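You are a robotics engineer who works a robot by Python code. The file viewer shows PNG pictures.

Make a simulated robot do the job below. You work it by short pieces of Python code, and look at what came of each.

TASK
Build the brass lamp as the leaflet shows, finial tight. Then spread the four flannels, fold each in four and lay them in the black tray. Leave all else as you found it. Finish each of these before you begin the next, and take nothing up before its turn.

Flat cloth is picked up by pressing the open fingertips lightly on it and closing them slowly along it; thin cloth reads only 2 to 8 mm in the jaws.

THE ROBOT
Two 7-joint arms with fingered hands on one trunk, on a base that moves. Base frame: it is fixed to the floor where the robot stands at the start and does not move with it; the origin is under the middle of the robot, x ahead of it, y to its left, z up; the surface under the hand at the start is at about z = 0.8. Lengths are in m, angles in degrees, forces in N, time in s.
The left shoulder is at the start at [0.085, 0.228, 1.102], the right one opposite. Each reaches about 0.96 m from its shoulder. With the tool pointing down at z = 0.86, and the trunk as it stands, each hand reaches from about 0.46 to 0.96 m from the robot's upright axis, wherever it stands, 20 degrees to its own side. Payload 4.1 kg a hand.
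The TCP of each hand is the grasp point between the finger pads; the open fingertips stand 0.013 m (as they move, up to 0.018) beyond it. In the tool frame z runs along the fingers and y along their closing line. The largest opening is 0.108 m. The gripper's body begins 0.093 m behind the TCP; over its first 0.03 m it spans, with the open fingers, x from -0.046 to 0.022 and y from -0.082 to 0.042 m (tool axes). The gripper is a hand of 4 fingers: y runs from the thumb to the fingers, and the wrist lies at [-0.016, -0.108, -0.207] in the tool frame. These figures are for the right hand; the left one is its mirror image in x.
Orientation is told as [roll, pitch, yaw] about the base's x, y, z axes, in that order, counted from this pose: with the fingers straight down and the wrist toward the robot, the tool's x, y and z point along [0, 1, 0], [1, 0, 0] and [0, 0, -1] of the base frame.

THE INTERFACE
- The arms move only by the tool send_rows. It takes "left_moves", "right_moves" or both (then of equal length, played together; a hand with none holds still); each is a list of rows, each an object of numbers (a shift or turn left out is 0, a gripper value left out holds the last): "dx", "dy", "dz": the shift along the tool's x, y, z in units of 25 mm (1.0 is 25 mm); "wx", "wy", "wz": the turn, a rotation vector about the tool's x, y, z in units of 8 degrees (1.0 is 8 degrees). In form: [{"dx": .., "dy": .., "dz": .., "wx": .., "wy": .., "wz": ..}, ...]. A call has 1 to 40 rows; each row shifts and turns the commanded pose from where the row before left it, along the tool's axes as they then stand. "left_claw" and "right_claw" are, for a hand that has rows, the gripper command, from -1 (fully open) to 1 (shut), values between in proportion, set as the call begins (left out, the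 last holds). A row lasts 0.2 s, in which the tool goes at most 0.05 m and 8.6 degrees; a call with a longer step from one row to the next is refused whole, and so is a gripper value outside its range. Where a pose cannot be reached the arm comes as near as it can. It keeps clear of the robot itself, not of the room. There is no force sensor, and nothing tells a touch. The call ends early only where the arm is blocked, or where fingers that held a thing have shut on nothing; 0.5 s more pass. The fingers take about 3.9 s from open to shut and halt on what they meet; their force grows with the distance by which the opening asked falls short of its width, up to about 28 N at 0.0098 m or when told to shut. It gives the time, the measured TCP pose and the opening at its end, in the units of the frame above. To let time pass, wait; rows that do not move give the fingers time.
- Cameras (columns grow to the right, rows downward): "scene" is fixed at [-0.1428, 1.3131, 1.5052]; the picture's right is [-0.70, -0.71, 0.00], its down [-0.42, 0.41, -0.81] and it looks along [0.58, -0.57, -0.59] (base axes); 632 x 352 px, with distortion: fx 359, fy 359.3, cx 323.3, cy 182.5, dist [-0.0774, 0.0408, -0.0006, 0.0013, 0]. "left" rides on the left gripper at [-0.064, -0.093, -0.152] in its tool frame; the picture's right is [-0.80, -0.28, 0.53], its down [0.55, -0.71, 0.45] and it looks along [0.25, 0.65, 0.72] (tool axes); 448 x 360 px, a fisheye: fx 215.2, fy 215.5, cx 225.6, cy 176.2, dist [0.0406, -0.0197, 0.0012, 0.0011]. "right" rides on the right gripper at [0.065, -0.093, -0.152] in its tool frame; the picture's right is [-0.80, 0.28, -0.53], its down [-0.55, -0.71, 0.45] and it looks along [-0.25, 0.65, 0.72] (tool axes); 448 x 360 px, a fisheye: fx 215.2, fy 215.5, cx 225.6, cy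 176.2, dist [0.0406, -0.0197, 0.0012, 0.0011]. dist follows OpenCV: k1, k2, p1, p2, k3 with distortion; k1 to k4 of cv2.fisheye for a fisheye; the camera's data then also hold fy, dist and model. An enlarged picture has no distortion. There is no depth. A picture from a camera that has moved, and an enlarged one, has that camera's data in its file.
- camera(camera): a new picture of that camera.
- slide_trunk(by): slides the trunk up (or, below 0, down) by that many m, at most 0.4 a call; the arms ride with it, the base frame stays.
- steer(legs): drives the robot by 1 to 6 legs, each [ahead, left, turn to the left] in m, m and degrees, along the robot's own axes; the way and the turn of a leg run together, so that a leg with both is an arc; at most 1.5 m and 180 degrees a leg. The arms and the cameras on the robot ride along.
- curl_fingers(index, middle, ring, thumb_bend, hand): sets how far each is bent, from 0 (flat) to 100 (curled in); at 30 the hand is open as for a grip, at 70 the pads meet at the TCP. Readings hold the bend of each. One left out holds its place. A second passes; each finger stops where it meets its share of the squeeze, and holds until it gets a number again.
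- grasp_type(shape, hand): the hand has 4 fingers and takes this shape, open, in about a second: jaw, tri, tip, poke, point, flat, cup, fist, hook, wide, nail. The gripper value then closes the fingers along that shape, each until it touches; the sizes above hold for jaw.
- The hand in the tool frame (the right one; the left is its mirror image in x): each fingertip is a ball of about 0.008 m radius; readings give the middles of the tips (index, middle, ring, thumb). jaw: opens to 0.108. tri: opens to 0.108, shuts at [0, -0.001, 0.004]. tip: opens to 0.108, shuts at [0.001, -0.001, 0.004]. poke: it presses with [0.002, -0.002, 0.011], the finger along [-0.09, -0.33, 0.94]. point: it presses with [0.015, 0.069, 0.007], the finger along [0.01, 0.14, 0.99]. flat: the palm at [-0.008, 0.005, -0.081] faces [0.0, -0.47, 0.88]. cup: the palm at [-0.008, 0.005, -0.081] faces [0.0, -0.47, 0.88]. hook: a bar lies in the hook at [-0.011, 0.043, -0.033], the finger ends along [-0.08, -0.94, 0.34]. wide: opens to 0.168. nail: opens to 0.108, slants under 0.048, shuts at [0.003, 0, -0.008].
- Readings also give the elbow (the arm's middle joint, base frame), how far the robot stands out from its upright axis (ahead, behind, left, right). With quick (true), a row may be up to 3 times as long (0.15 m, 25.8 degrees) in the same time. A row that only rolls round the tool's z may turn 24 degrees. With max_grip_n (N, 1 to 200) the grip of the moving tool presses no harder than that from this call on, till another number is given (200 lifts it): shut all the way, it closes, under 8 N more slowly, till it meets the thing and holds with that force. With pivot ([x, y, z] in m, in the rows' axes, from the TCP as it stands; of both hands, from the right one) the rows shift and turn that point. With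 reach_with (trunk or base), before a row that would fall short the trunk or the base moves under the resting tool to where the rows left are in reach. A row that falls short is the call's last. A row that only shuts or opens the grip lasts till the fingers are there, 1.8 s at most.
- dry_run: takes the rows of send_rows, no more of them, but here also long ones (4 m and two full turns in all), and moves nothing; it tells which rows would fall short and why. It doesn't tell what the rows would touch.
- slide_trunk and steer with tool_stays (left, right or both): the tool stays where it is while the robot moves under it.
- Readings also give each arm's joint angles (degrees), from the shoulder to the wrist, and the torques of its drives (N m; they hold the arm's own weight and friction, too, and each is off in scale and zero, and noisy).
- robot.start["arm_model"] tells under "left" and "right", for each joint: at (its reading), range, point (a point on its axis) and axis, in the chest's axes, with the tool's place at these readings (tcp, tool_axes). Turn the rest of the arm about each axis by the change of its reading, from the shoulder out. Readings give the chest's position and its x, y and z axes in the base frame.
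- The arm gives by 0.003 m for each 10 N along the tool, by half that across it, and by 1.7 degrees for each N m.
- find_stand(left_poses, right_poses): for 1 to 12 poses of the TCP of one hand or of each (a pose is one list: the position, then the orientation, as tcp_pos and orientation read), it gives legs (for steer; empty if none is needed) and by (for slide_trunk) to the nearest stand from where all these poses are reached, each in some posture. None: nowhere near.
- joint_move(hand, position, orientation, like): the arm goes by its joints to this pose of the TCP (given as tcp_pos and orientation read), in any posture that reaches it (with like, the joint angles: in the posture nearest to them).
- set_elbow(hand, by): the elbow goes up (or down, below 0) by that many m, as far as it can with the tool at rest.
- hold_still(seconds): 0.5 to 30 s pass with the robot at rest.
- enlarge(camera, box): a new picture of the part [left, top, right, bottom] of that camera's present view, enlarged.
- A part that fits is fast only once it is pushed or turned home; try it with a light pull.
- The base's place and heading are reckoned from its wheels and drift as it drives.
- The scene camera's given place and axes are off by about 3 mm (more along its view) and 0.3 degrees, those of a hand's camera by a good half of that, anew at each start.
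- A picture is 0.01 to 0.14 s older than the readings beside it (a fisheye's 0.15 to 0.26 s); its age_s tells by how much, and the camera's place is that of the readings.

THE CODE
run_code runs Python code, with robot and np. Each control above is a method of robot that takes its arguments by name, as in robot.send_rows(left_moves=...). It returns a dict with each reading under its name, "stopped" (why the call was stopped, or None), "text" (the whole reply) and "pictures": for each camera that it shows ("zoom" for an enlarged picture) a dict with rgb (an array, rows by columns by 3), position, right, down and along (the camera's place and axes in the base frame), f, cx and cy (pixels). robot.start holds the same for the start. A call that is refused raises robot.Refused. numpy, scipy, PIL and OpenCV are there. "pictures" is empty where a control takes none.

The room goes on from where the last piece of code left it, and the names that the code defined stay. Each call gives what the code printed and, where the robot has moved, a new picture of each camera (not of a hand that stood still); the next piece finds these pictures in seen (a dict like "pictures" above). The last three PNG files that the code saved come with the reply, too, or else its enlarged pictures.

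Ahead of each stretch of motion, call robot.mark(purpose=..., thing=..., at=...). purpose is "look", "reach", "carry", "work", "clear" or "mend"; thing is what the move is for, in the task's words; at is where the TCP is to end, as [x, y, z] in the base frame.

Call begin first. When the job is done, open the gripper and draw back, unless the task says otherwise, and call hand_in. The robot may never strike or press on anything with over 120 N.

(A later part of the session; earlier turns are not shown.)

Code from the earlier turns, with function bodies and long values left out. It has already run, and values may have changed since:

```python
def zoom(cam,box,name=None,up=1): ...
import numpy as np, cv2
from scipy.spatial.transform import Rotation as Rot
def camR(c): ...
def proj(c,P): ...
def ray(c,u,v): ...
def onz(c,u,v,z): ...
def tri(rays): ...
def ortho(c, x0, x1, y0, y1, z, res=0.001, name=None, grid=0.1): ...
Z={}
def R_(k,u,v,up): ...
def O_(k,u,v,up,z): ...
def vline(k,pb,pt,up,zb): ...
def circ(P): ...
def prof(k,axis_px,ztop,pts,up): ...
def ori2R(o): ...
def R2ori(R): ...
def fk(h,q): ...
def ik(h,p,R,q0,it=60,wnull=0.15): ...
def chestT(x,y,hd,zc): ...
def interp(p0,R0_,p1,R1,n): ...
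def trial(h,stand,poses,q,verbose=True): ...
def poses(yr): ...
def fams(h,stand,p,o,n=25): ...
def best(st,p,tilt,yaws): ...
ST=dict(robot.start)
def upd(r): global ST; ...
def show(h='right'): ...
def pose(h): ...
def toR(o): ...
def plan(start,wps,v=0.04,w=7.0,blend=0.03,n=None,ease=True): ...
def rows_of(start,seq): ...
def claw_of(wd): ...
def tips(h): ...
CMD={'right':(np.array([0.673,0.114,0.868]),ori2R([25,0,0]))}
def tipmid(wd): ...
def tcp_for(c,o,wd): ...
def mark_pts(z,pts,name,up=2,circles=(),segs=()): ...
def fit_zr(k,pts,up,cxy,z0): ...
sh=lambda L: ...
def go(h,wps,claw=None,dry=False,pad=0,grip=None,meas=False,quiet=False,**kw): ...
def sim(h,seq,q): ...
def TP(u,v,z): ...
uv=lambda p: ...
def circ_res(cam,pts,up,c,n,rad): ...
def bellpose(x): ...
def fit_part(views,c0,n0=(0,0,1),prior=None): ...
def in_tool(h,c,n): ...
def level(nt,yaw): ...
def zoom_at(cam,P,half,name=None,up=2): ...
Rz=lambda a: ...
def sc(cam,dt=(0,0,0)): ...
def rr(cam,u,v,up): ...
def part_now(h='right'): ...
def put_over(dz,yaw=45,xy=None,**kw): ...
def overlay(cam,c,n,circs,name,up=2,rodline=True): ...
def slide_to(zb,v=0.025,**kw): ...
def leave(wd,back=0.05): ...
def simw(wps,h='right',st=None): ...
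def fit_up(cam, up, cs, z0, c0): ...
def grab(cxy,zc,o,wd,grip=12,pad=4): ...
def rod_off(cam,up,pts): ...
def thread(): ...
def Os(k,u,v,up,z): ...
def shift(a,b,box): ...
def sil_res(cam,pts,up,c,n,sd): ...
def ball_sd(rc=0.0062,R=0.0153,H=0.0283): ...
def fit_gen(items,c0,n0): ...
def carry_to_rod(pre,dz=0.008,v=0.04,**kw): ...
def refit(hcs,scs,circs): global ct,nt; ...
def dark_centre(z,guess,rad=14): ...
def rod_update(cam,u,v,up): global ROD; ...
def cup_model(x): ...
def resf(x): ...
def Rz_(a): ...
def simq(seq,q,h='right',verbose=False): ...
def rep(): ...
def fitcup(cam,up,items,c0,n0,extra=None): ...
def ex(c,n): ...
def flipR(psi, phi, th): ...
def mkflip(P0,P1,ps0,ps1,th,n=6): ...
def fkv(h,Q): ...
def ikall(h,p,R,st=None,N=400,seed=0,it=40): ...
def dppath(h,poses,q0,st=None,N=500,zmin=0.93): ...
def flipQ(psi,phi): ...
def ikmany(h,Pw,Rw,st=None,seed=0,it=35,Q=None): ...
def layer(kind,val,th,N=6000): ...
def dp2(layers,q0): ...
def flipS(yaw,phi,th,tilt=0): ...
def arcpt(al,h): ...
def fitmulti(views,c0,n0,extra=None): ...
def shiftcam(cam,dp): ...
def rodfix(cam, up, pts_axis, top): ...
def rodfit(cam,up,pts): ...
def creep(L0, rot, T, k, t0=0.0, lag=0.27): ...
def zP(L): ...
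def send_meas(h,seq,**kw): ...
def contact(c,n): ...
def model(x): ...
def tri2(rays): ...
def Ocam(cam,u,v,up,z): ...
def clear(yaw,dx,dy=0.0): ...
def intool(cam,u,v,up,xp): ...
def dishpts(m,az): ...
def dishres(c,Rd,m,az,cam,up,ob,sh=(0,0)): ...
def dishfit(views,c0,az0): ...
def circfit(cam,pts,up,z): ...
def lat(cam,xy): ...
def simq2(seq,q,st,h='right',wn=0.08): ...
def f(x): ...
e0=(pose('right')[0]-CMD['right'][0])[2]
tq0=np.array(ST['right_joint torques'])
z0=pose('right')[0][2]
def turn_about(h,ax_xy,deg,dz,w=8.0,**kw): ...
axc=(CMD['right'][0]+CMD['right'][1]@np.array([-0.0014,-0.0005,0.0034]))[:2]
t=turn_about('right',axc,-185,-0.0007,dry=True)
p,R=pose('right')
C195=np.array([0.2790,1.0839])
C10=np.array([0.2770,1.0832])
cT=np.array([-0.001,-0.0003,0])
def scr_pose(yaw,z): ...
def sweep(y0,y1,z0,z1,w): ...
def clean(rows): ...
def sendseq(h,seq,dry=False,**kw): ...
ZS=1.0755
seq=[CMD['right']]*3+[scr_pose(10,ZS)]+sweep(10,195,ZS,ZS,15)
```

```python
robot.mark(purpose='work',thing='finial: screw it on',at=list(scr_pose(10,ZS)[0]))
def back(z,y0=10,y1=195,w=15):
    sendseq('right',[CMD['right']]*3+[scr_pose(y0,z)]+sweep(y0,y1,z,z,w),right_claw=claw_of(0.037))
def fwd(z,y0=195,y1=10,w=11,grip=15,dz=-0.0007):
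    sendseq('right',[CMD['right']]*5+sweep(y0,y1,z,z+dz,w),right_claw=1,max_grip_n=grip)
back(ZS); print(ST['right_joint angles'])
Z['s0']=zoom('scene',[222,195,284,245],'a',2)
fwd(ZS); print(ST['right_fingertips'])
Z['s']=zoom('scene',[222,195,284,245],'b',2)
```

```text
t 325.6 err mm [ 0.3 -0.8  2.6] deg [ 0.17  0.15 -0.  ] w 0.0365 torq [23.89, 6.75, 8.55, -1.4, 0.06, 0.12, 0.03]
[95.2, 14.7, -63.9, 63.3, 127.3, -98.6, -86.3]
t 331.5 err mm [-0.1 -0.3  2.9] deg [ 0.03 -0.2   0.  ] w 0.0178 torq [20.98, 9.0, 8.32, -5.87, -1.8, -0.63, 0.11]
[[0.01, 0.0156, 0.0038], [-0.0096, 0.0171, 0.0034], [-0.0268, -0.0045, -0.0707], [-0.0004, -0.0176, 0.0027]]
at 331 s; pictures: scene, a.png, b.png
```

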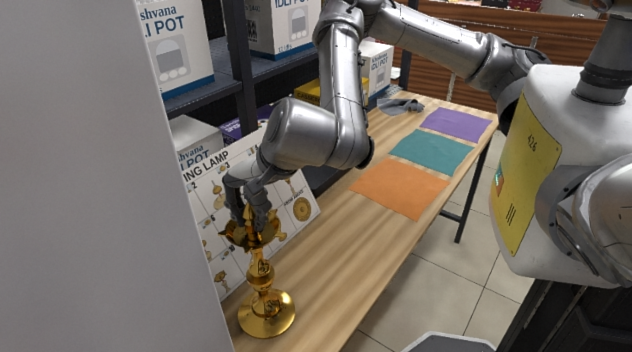

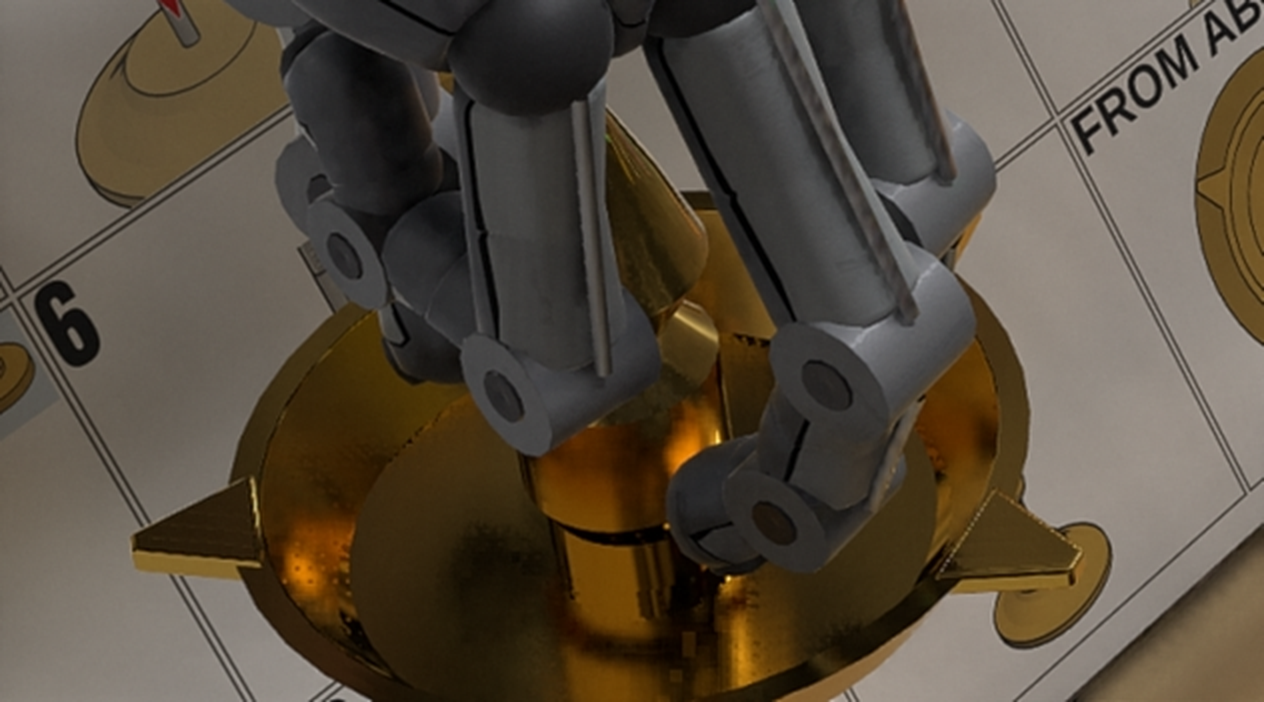

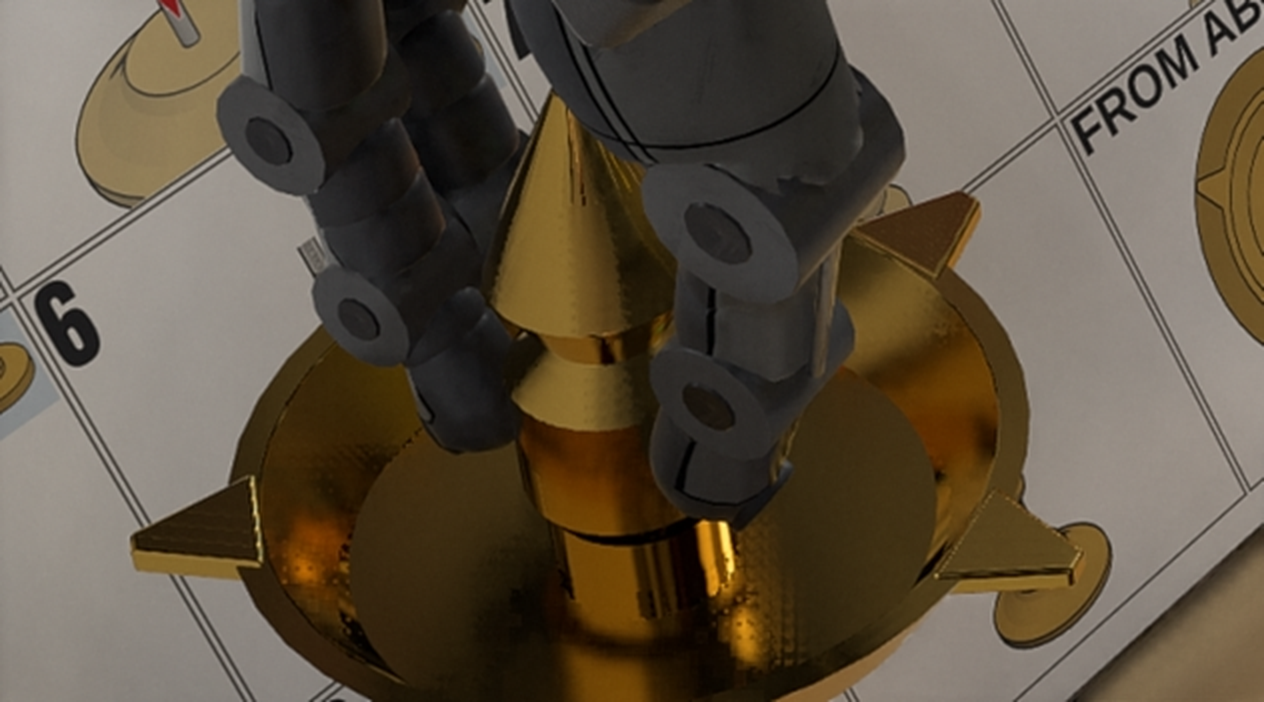

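```python
for k in range(3):
    z=1.0735-0.0006*k
    back(z); fwd(z); print(ST['right_fingertips'])
    Z['s%d'%k]=zoom('scene',[222,195,284,245],'abc'[k],2)
```

```text
t 336.7 err mm [ 0.9 -0.2  2.8] deg [ 0.33  0.3  -0.  ] w 0.0365 torq [24.65, 6.75, 8.7, -1.36, -0.09, 0.08, 0.07]
t 342.6 err mm [ 0.1 -0.1  3.3] deg [ 0.17 -0.38  0.  ] w 0.0182 torq [21.14, 9.81, 8.52, -6.32, -1.79, -0.67, 0.09]
[[0.0102, 0.0135, 0.0057], [-0.0099, 0.0164, 0.0031], [-0.0267, -0.004, -0.0714], [-0.0013, -0.018, 0.003]]
t 347.7 err mm [-0.3 -0.6  4.5] deg [ 0.02  0.32 -0.  ] w 0.0393 torq [24.82, 6.75, 8.42, -1.63, -0.06, 0.05, 0.02]
t 354.2 err mm [-0.  -0.5  3.8] deg [ 0.21 -0.06  0.1 ] w 0.0199 torq [21.16, 11.38, 7.82, -7.26, -2.02, -0.61, 0.16]
[[0.0091, 0.0169, 0.004], [-0.0105, 0.0161, 0.0038], [-0.0268, -0.0043, -0.0706], [-0.0006, -0.0181, 0.0028]]
t 359.9 err mm [0.7 0.4 3.7] deg [-0.22  0.04  0.  ] w 0.0387 torq [23.65, 7.36, 8.81, -1.77, -0.06, 0.12, 0.07]
t 366.2 err mm [ 0.4 -0.6  4.3] deg [ 0.45 -0.23  0.2 ] w 0.0177 torq [21.59, 11.58, 7.14, -8.43, -2.31, -0.75, 0.24]
[[0.0094, 0.0149, 0.0031], [-0.0093, 0.016, 0.0038], [-0.028, -0.0043, -0.0704], [-0.0007, -0.0181, 0.0026]]
at 366 s; pictures: scene, a.png, b.png, c.png
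```

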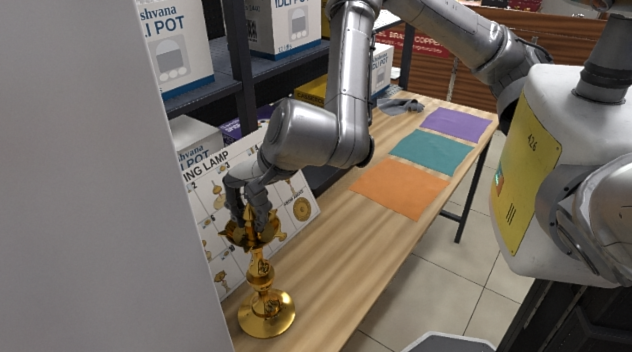

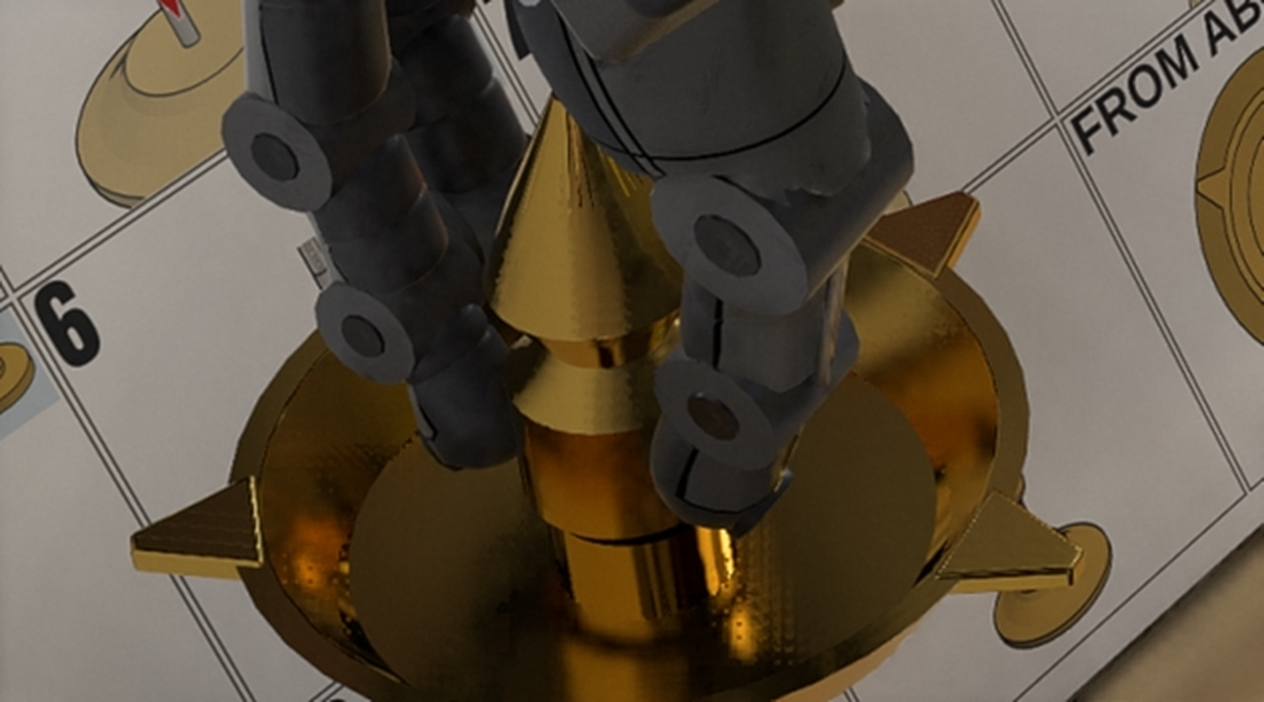

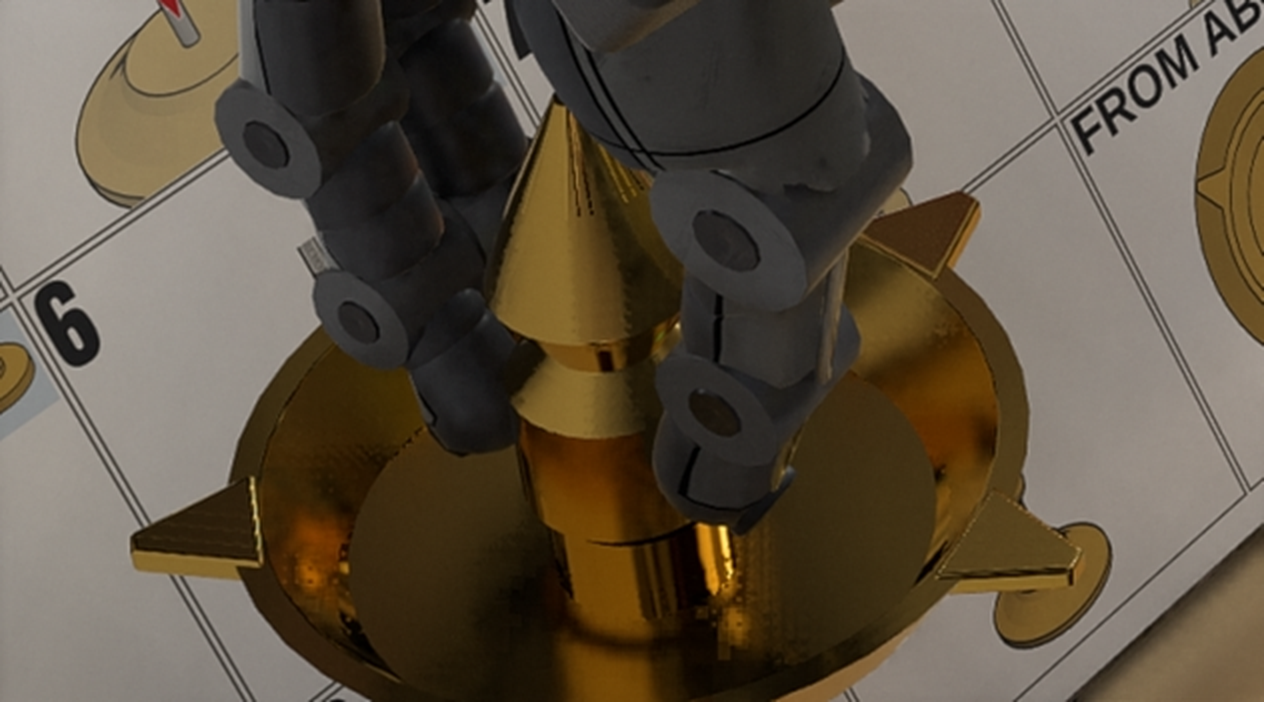

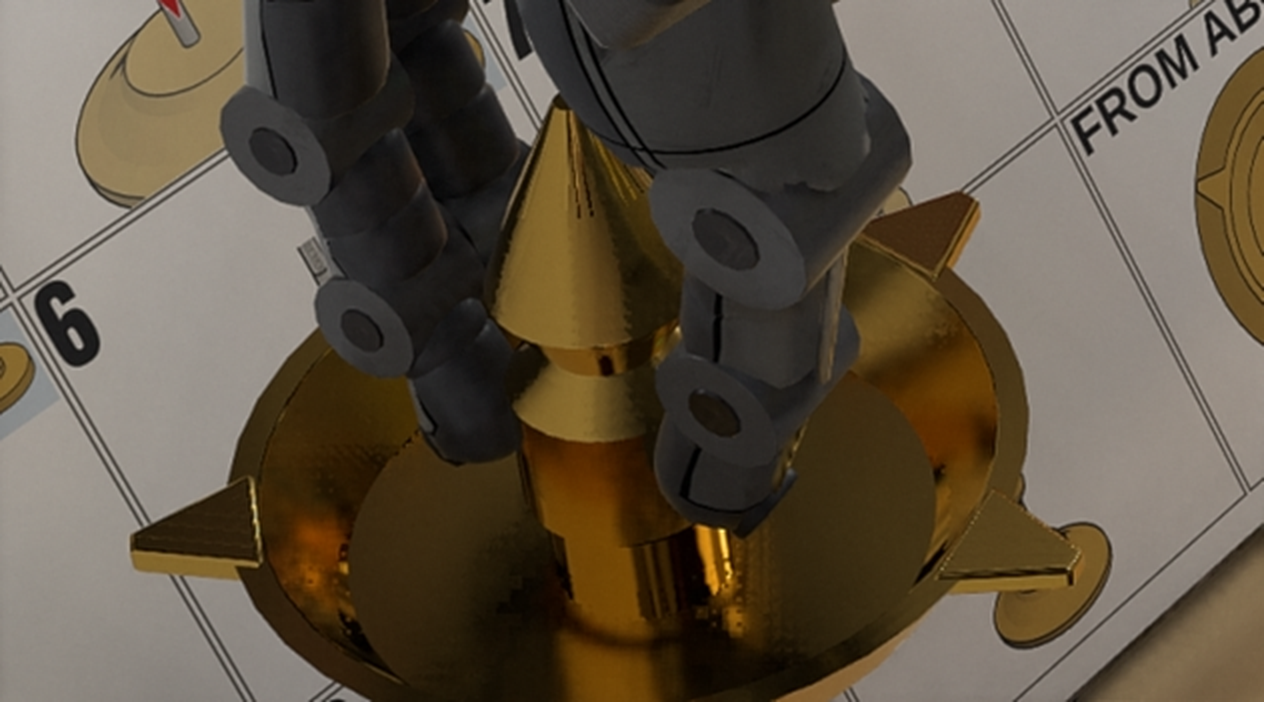

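```python
print(ST['right_joint angles'],ST['right_elbow'],pose('right')[0])
z=CMD['right'][0][2]
back(z); print(ST['right_joint angles'],pose('right')[0])
fwd(z,195,105,grip=20,dz=0); print(ST['right_fingertips'])
Z['s0']=zoom('scene',[222,195,284,245],'a',2)
Z['h']=zoom('right',[150,160,285,295],'b',2)
```

```text
[124.5, 18.2, -104.7, 106.2, 86.7, -75.8, 135.9] [0.302, 0.767, 1.445] [0.2775 1.0836 1.0759]
t 371.4 err mm [ 0.5 -0.2  5.1] deg [0.16 0.56 0.3 ] w 0.0365 torq [24.64, 6.81, 8.24, -1.93, -0.09, 0.0, 0.1]
[97.1, 15.0, -67.9, 62.0, 130.9, -97.1, -88.8] [0.2795 1.0827 1.0767]
t 375.7 err mm [ 0.9 -0.3  4.4] deg [0.  0.  0.3] w 0.017 torq [21.87, 6.92, 8.93, -6.76, -1.07, 1.29, 0.07]
[[0.0105, 0.0141, 0.0046], [-0.0095, 0.0148, 0.0045], [-0.0281, -0.0035, -0.0713], [-0.0006, -0.0181, 0.0029]]
at 376 s; pictures: scene, right, a.png, b.png
```

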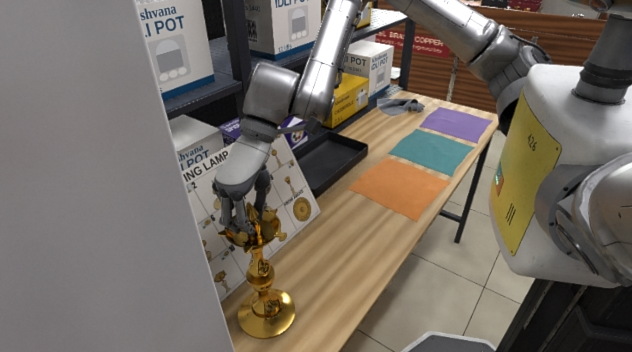

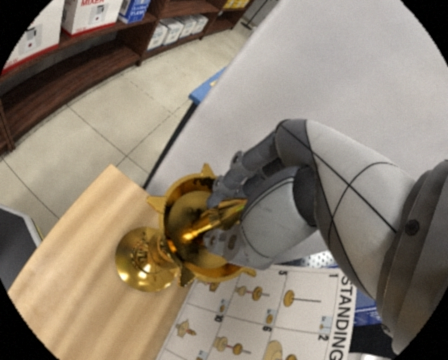

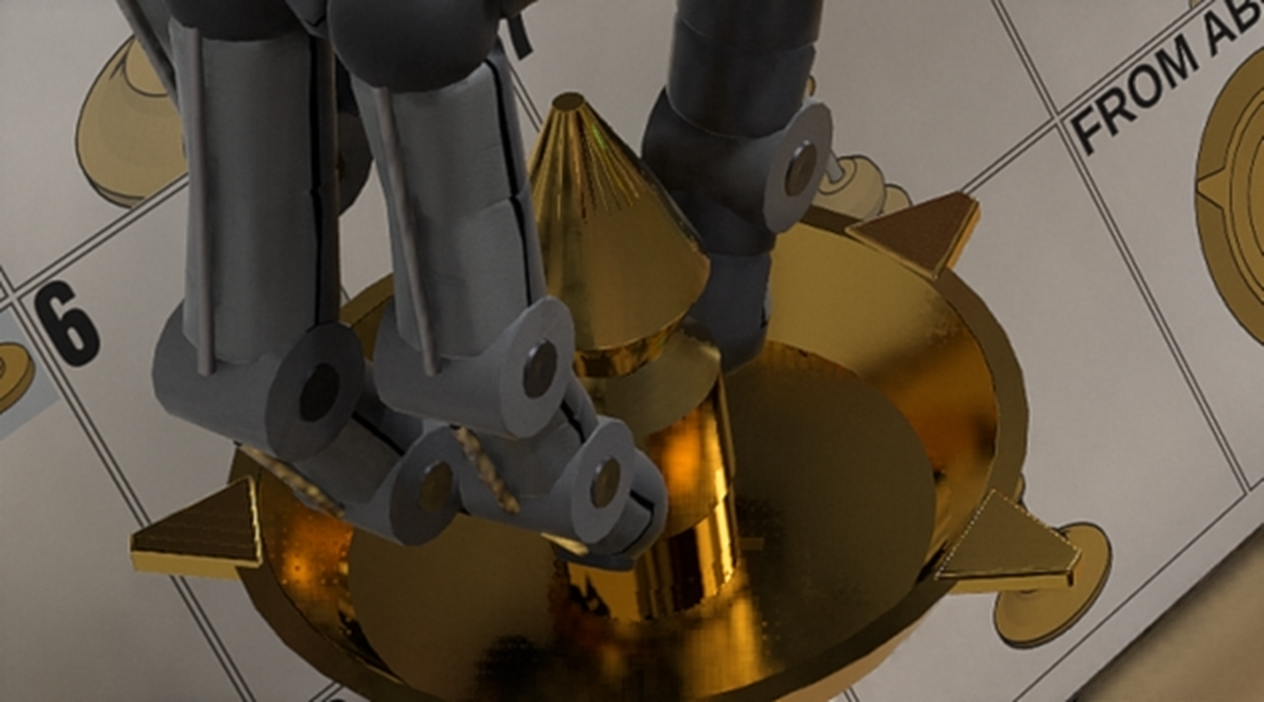

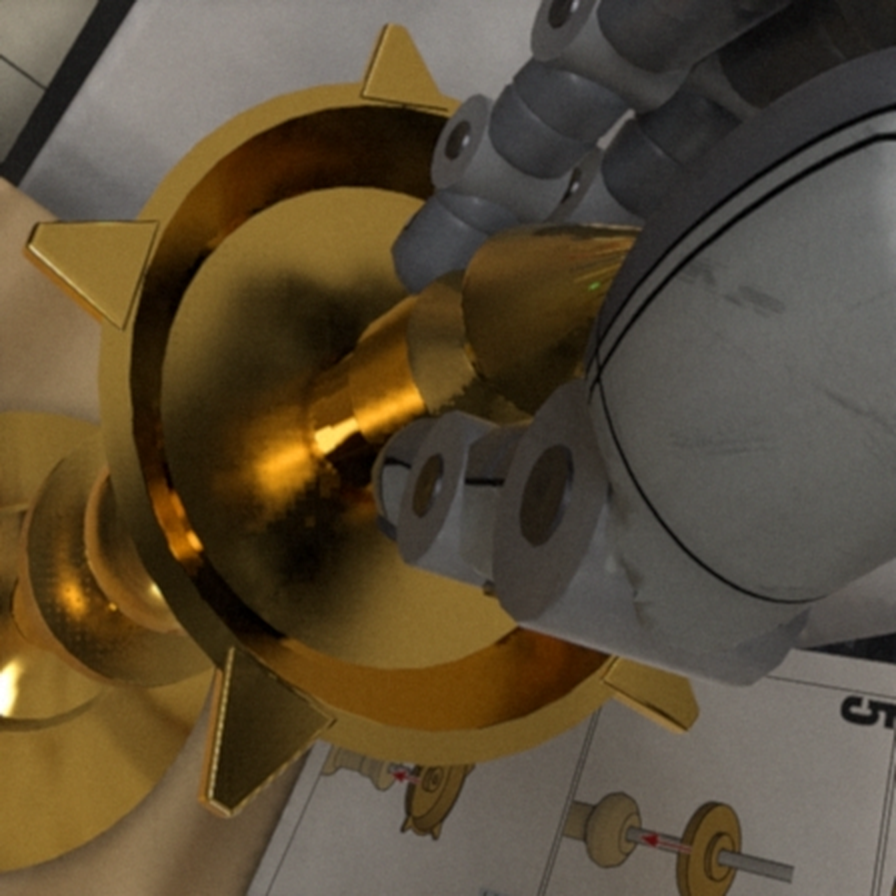

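```python
sendseq('right',sweep(105,10,z,z,10)); print(ST['right_fingertips'],ST['right_orientation'])
Z['s1']=zoom('scene',[222,195,284,245],'a',2)
Z['h']=zoom('right',[150,160,285,295],'b',2)
```

```text
t 378.4 err mm [ 0.5 -0.6  4.3] deg [ 0.41 -0.03  0.2 ] w 0.0166 torq [21.03, 11.09, 8.21, -9.24, -2.42, -0.03, 0.34]
[[0.0105, 0.0141, 0.0046], [-0.0091, 0.016, 0.0041], [-0.0281, -0.0035, -0.0713], [-0.0006, -0.0181, 0.0029]] [0.4, -0.1, 10.2]
at 378 s; pictures: scene, right, a.png, b.png
```

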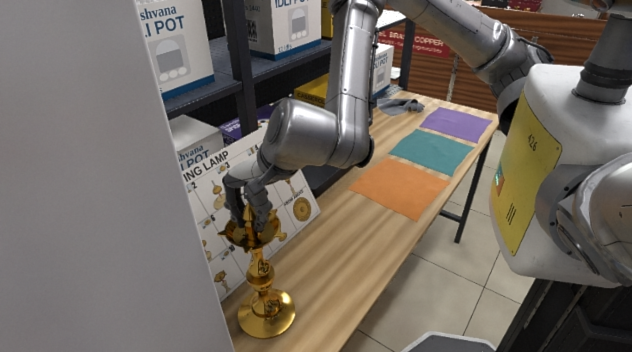

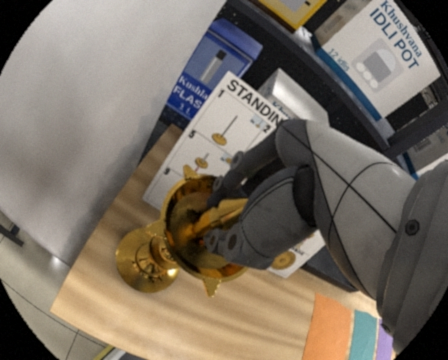

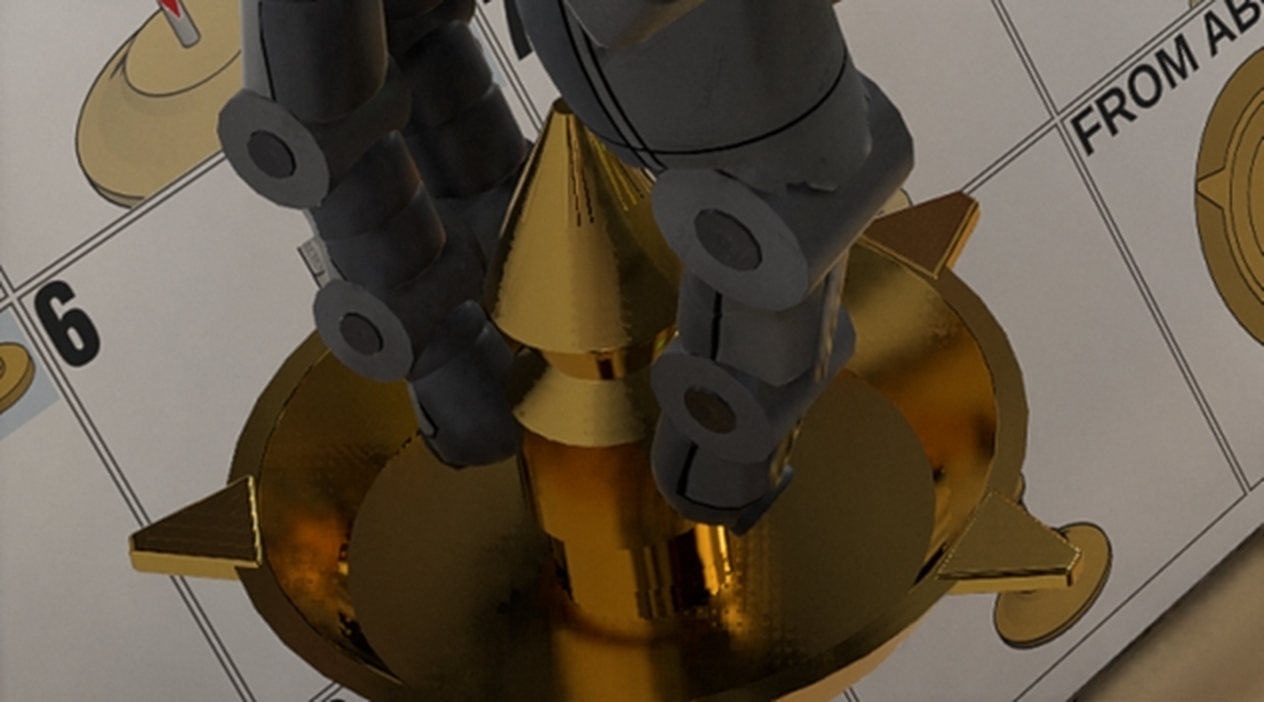

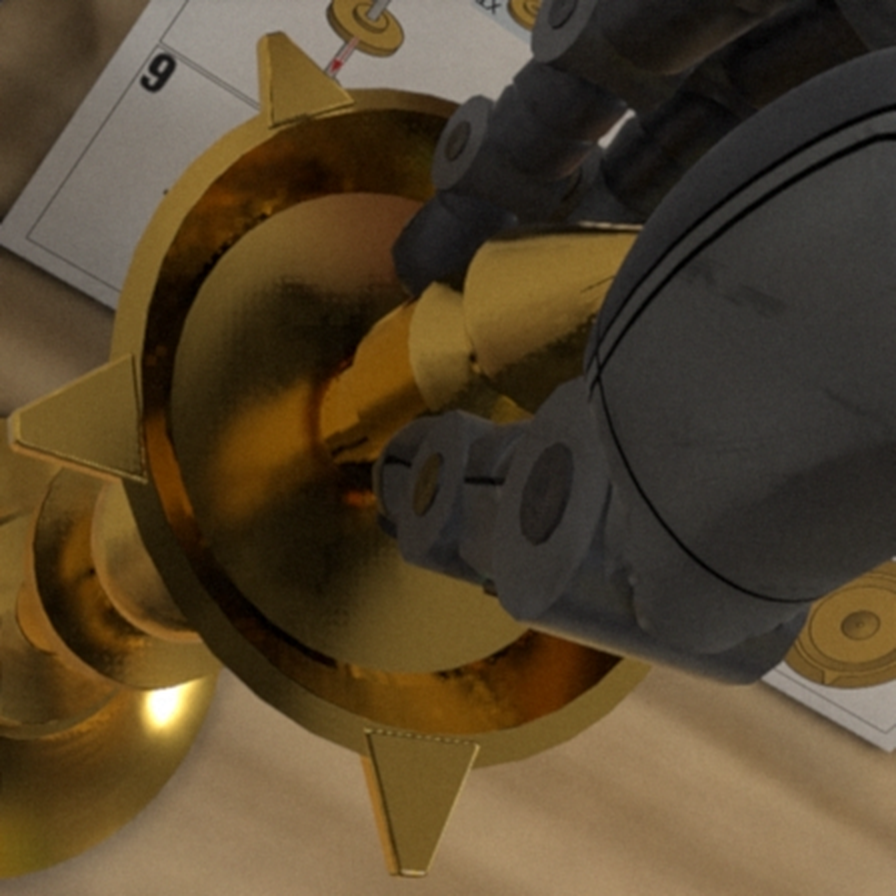

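```python
z=CMD['right'][0][2]-0.001
back(z); print(pose('right')[0])
fwd(z,195,105,grip=28,dz=0,w=9); print(ST['right_fingertips'],ST['right_orientation'])
Z['s0']=zoom('scene',[222,195,284,245],'a',2)
Z['h']=zoom('right',[150,160,285,295],'b',2)
```

```text
t 383.6 err mm [0.  0.8 5.4] deg [ 0.33  0.3  -0.1 ] w 0.0385 torq [24.56, 7.28, 8.77, -2.02, -0.06, 0.07, 0.05]
[0.279  1.0837 1.076 ]
t 388.5 err mm [ 0.9 -1.5  4.4] deg [0.14 0.25 0.2 ] w 0.0159 torq [22.35, 6.6, 10.45, -6.65, -1.08, 1.93, 0.17]
[[0.0102, 0.017, 0.0035], [-0.0108, 0.016, 0.0037], [-0.0267, -0.0043, -0.0708], [0.0002, -0.0167, 0.0026]] [0.2, -0.2, 105.2]
at 389 s; pictures: scene, right, a.png, b.png
```

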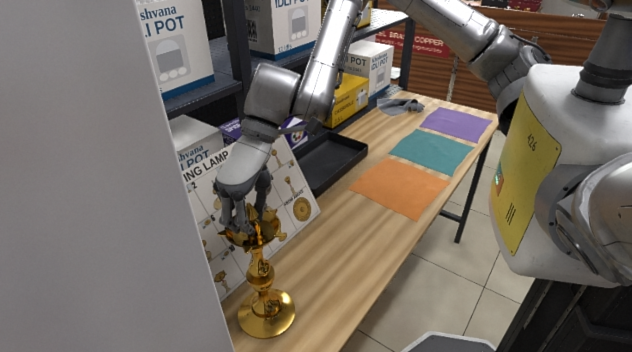

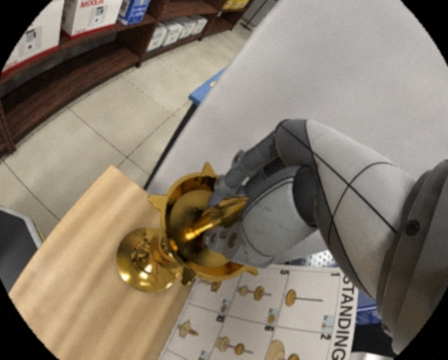

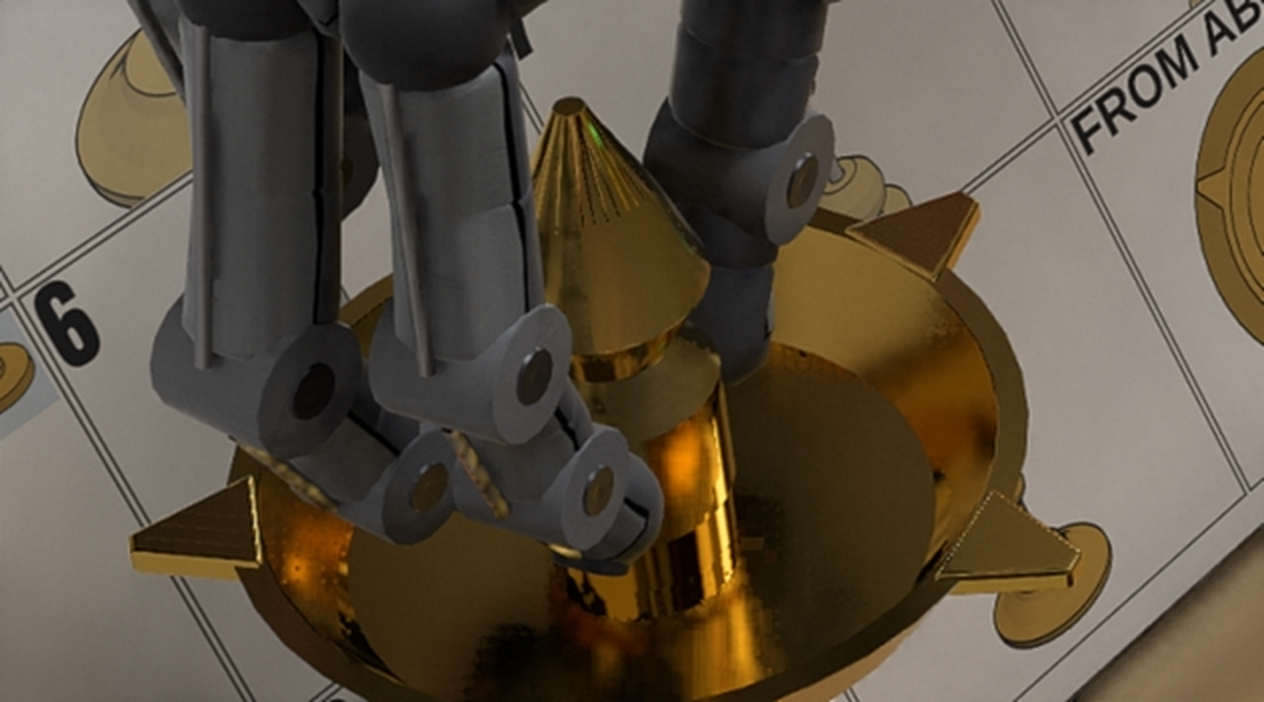

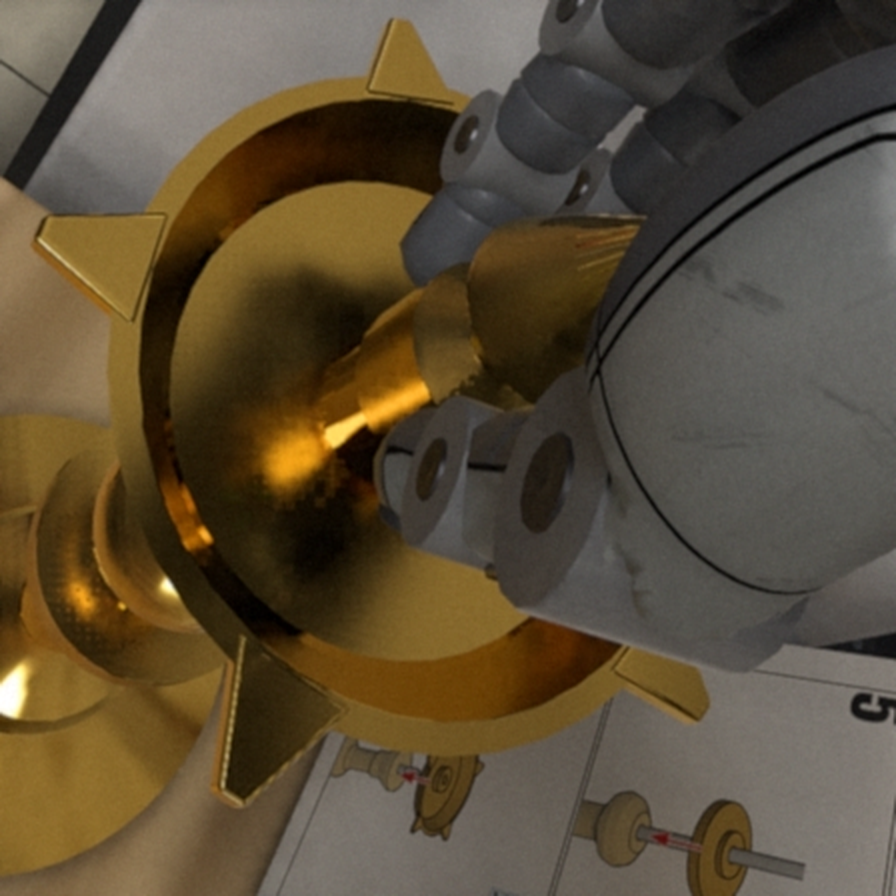

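```python
sendseq('right',sweep(105,10,z,z,9)); print(ST['right_fingertips'],ST['right_orientation'])
Z['s2']=zoom('scene',[222,195,284,245],'a',2)
Z['h']=zoom('right',[150,160,285,295],'b',2)
```

```text
t 391.5 err mm [-0.5 -1.1  4. ] deg [0. 0. 0.] w 0.0159 torq [18.99, 11.82, 6.43, -8.45, -1.95, -0.37, 0.26]
[[0.0102, 0.017, 0.0035], [-0.0111, 0.0155, 0.0036], [-0.0267, -0.0043, -0.0708], [0.0002, -0.0167, 0.0026]] [0.0, 0.0, 10.0]
at 392 s; pictures: scene, right, a.png, b.png
```

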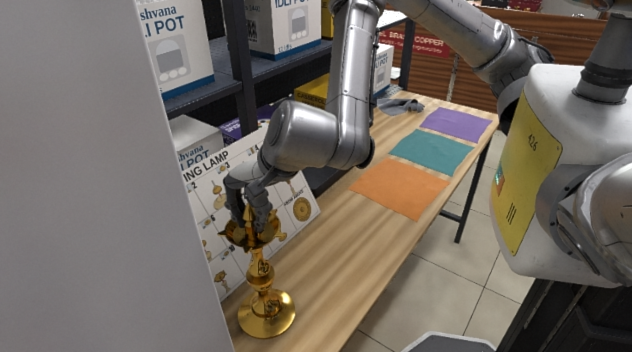

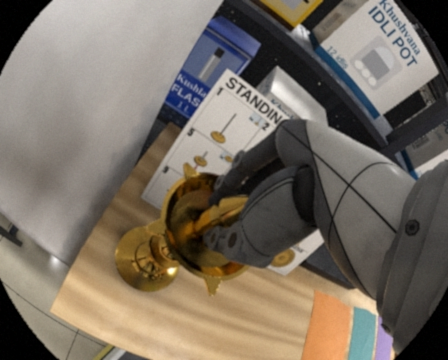

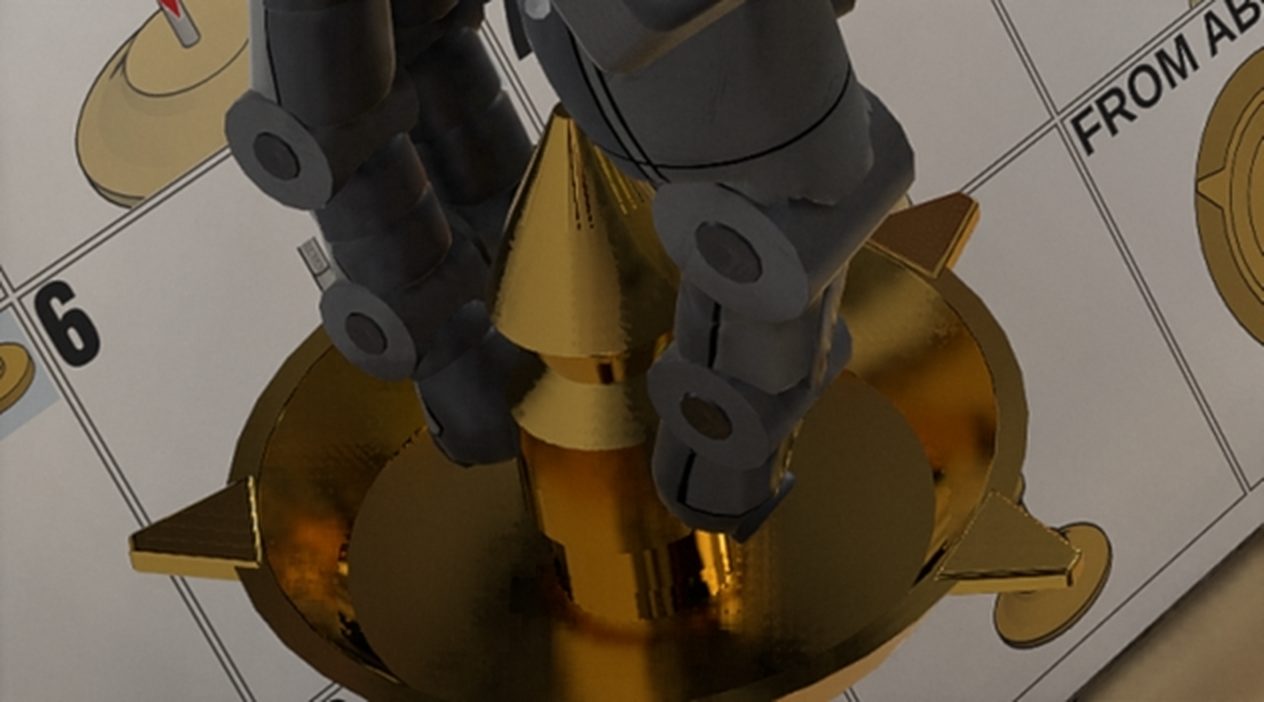

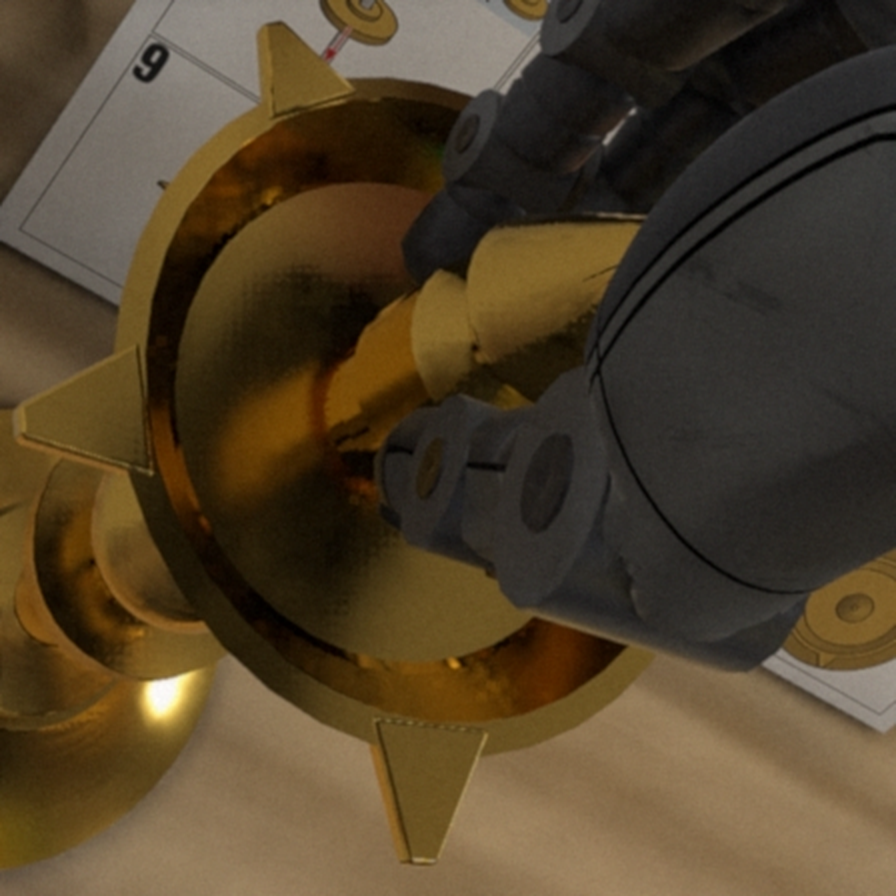

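```python
z=CMD['right'][0][2]-0.001
back(z); print(pose('right')[0])
fwd(z,195,105,grip=28,dz=0,w=9); print(ST['right_fingertips'],ST['right_orientation'])
Z['s0']=zoom('scene',[222,195,284,245],'a',2)
Z['h']=zoom('right',[150,160,285,295],'b',2)
```

```text
t 396.8 err mm [0.5 0.7 5.4] deg [0.07 0.12 0.2 ] w 0.0387 torq [24.63, 6.96, 8.43, -2.1, -0.11, 0.05, 0.05]
[0.2795 1.0836 1.075 ]
t 401.8 err mm [ 0.9 -0.6  4.6] deg [0.14 0.24 0.  ] w 0.0163 torq [20.96, 7.35, 9.16, -6.67, -0.9, 1.38, 0.11]
[[0.0092, 0.0153, 0.0046], [-0.0099, 0.0146, 0.0048], [-0.0269, -0.0042, -0.071], [-0.0005, -0.0182, 0.0031]] [0.2, -0.2, 105.0]
at 402 s; pictures: scene, right, a.png, b.png
```

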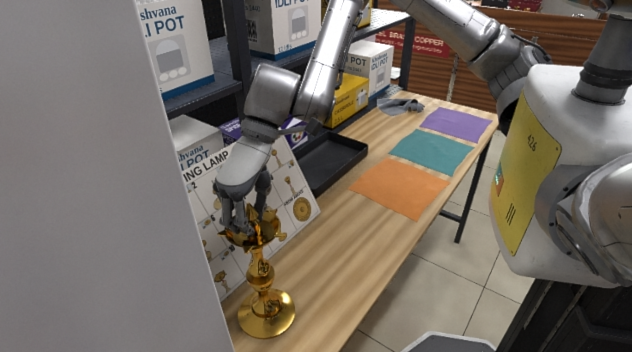

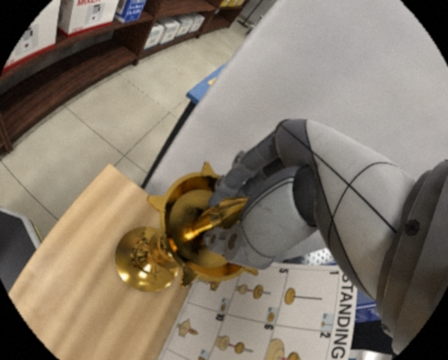

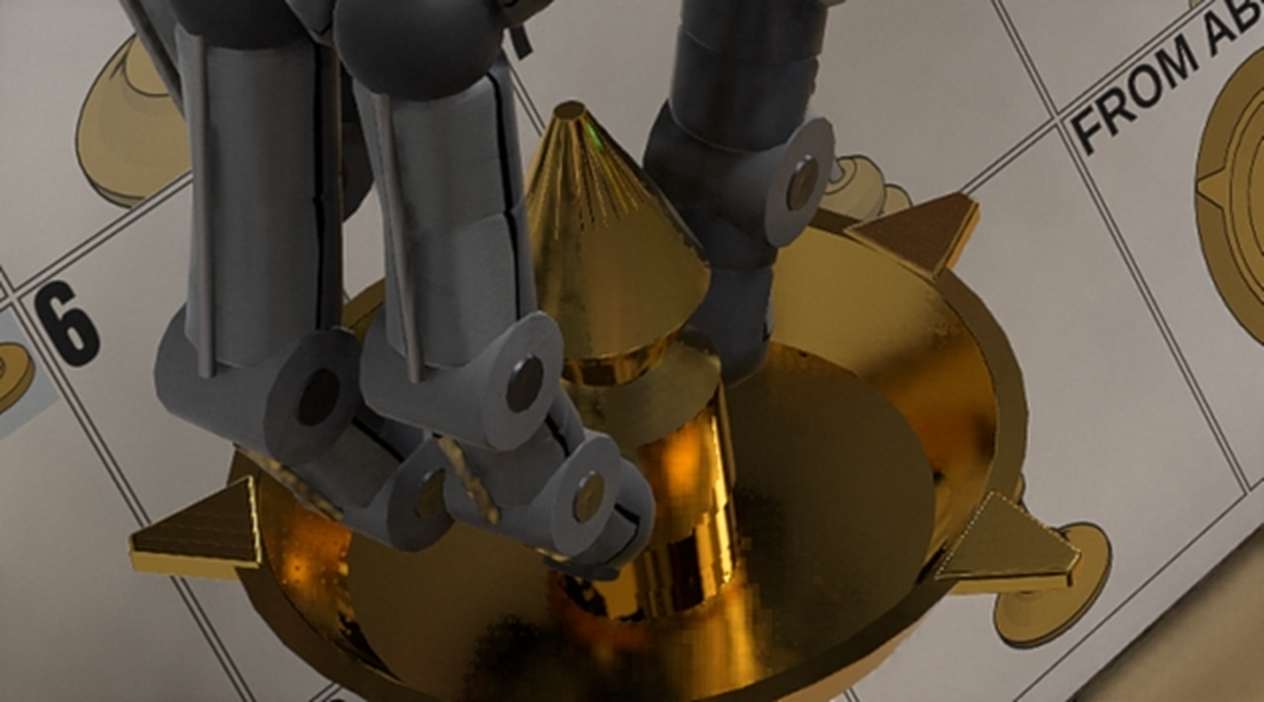

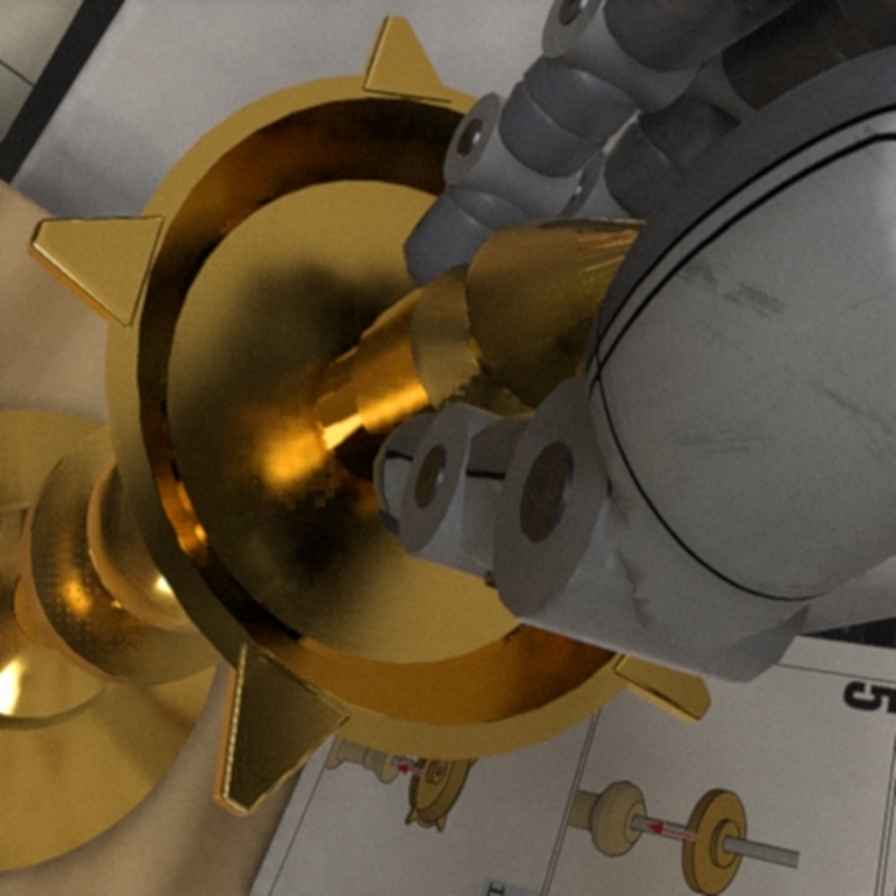

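```python
print(z, CMD['right'][0], pose('right')[0])
zoom('scene',[222,195,284,245],'scrA',2)
```

```text
1.0696 [0.277  1.0836 1.0696] [0.2779 1.083  1.0742]
at 402 s; pictures: scrA.png
```

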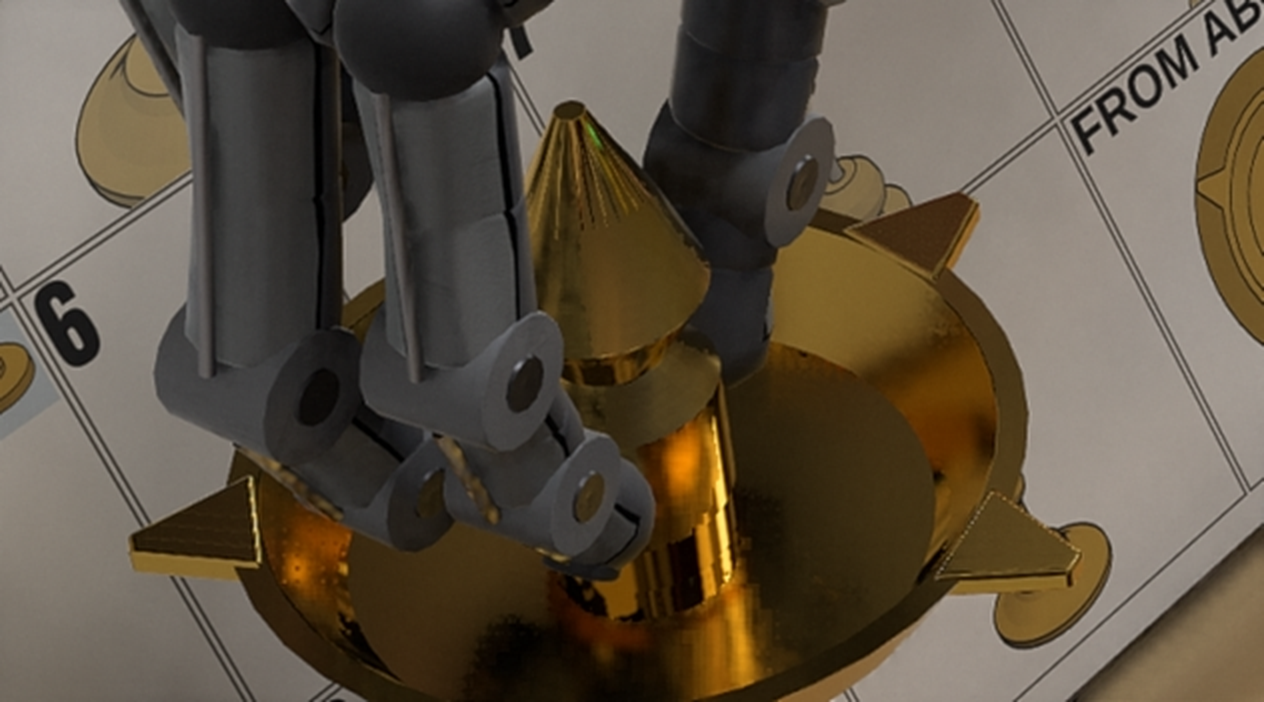

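```python
robot.mark(purpose="work",thing="finial",at=[0.278,1.083,1.074])
sendseq('right',sweep(105,10,z,z,9))
zoom('scene',[222,195,284,245],'scrA',2)
print(pose('right')[0], R2ori(pose('right')[1]))
```

```text
t 404.7 err mm [ 0.1 -0.5  4.3] deg [ 0.33 -0.14  0.4 ] w 0.0159 torq [21.11, 11.02, 7.73, -9.25, -2.54, -0.04, 0.41]
[0.2772 1.0837 1.0739] [ 0.3 -0.2 10.4]
at 405 s; pictures: scene, right, scrA.png
```

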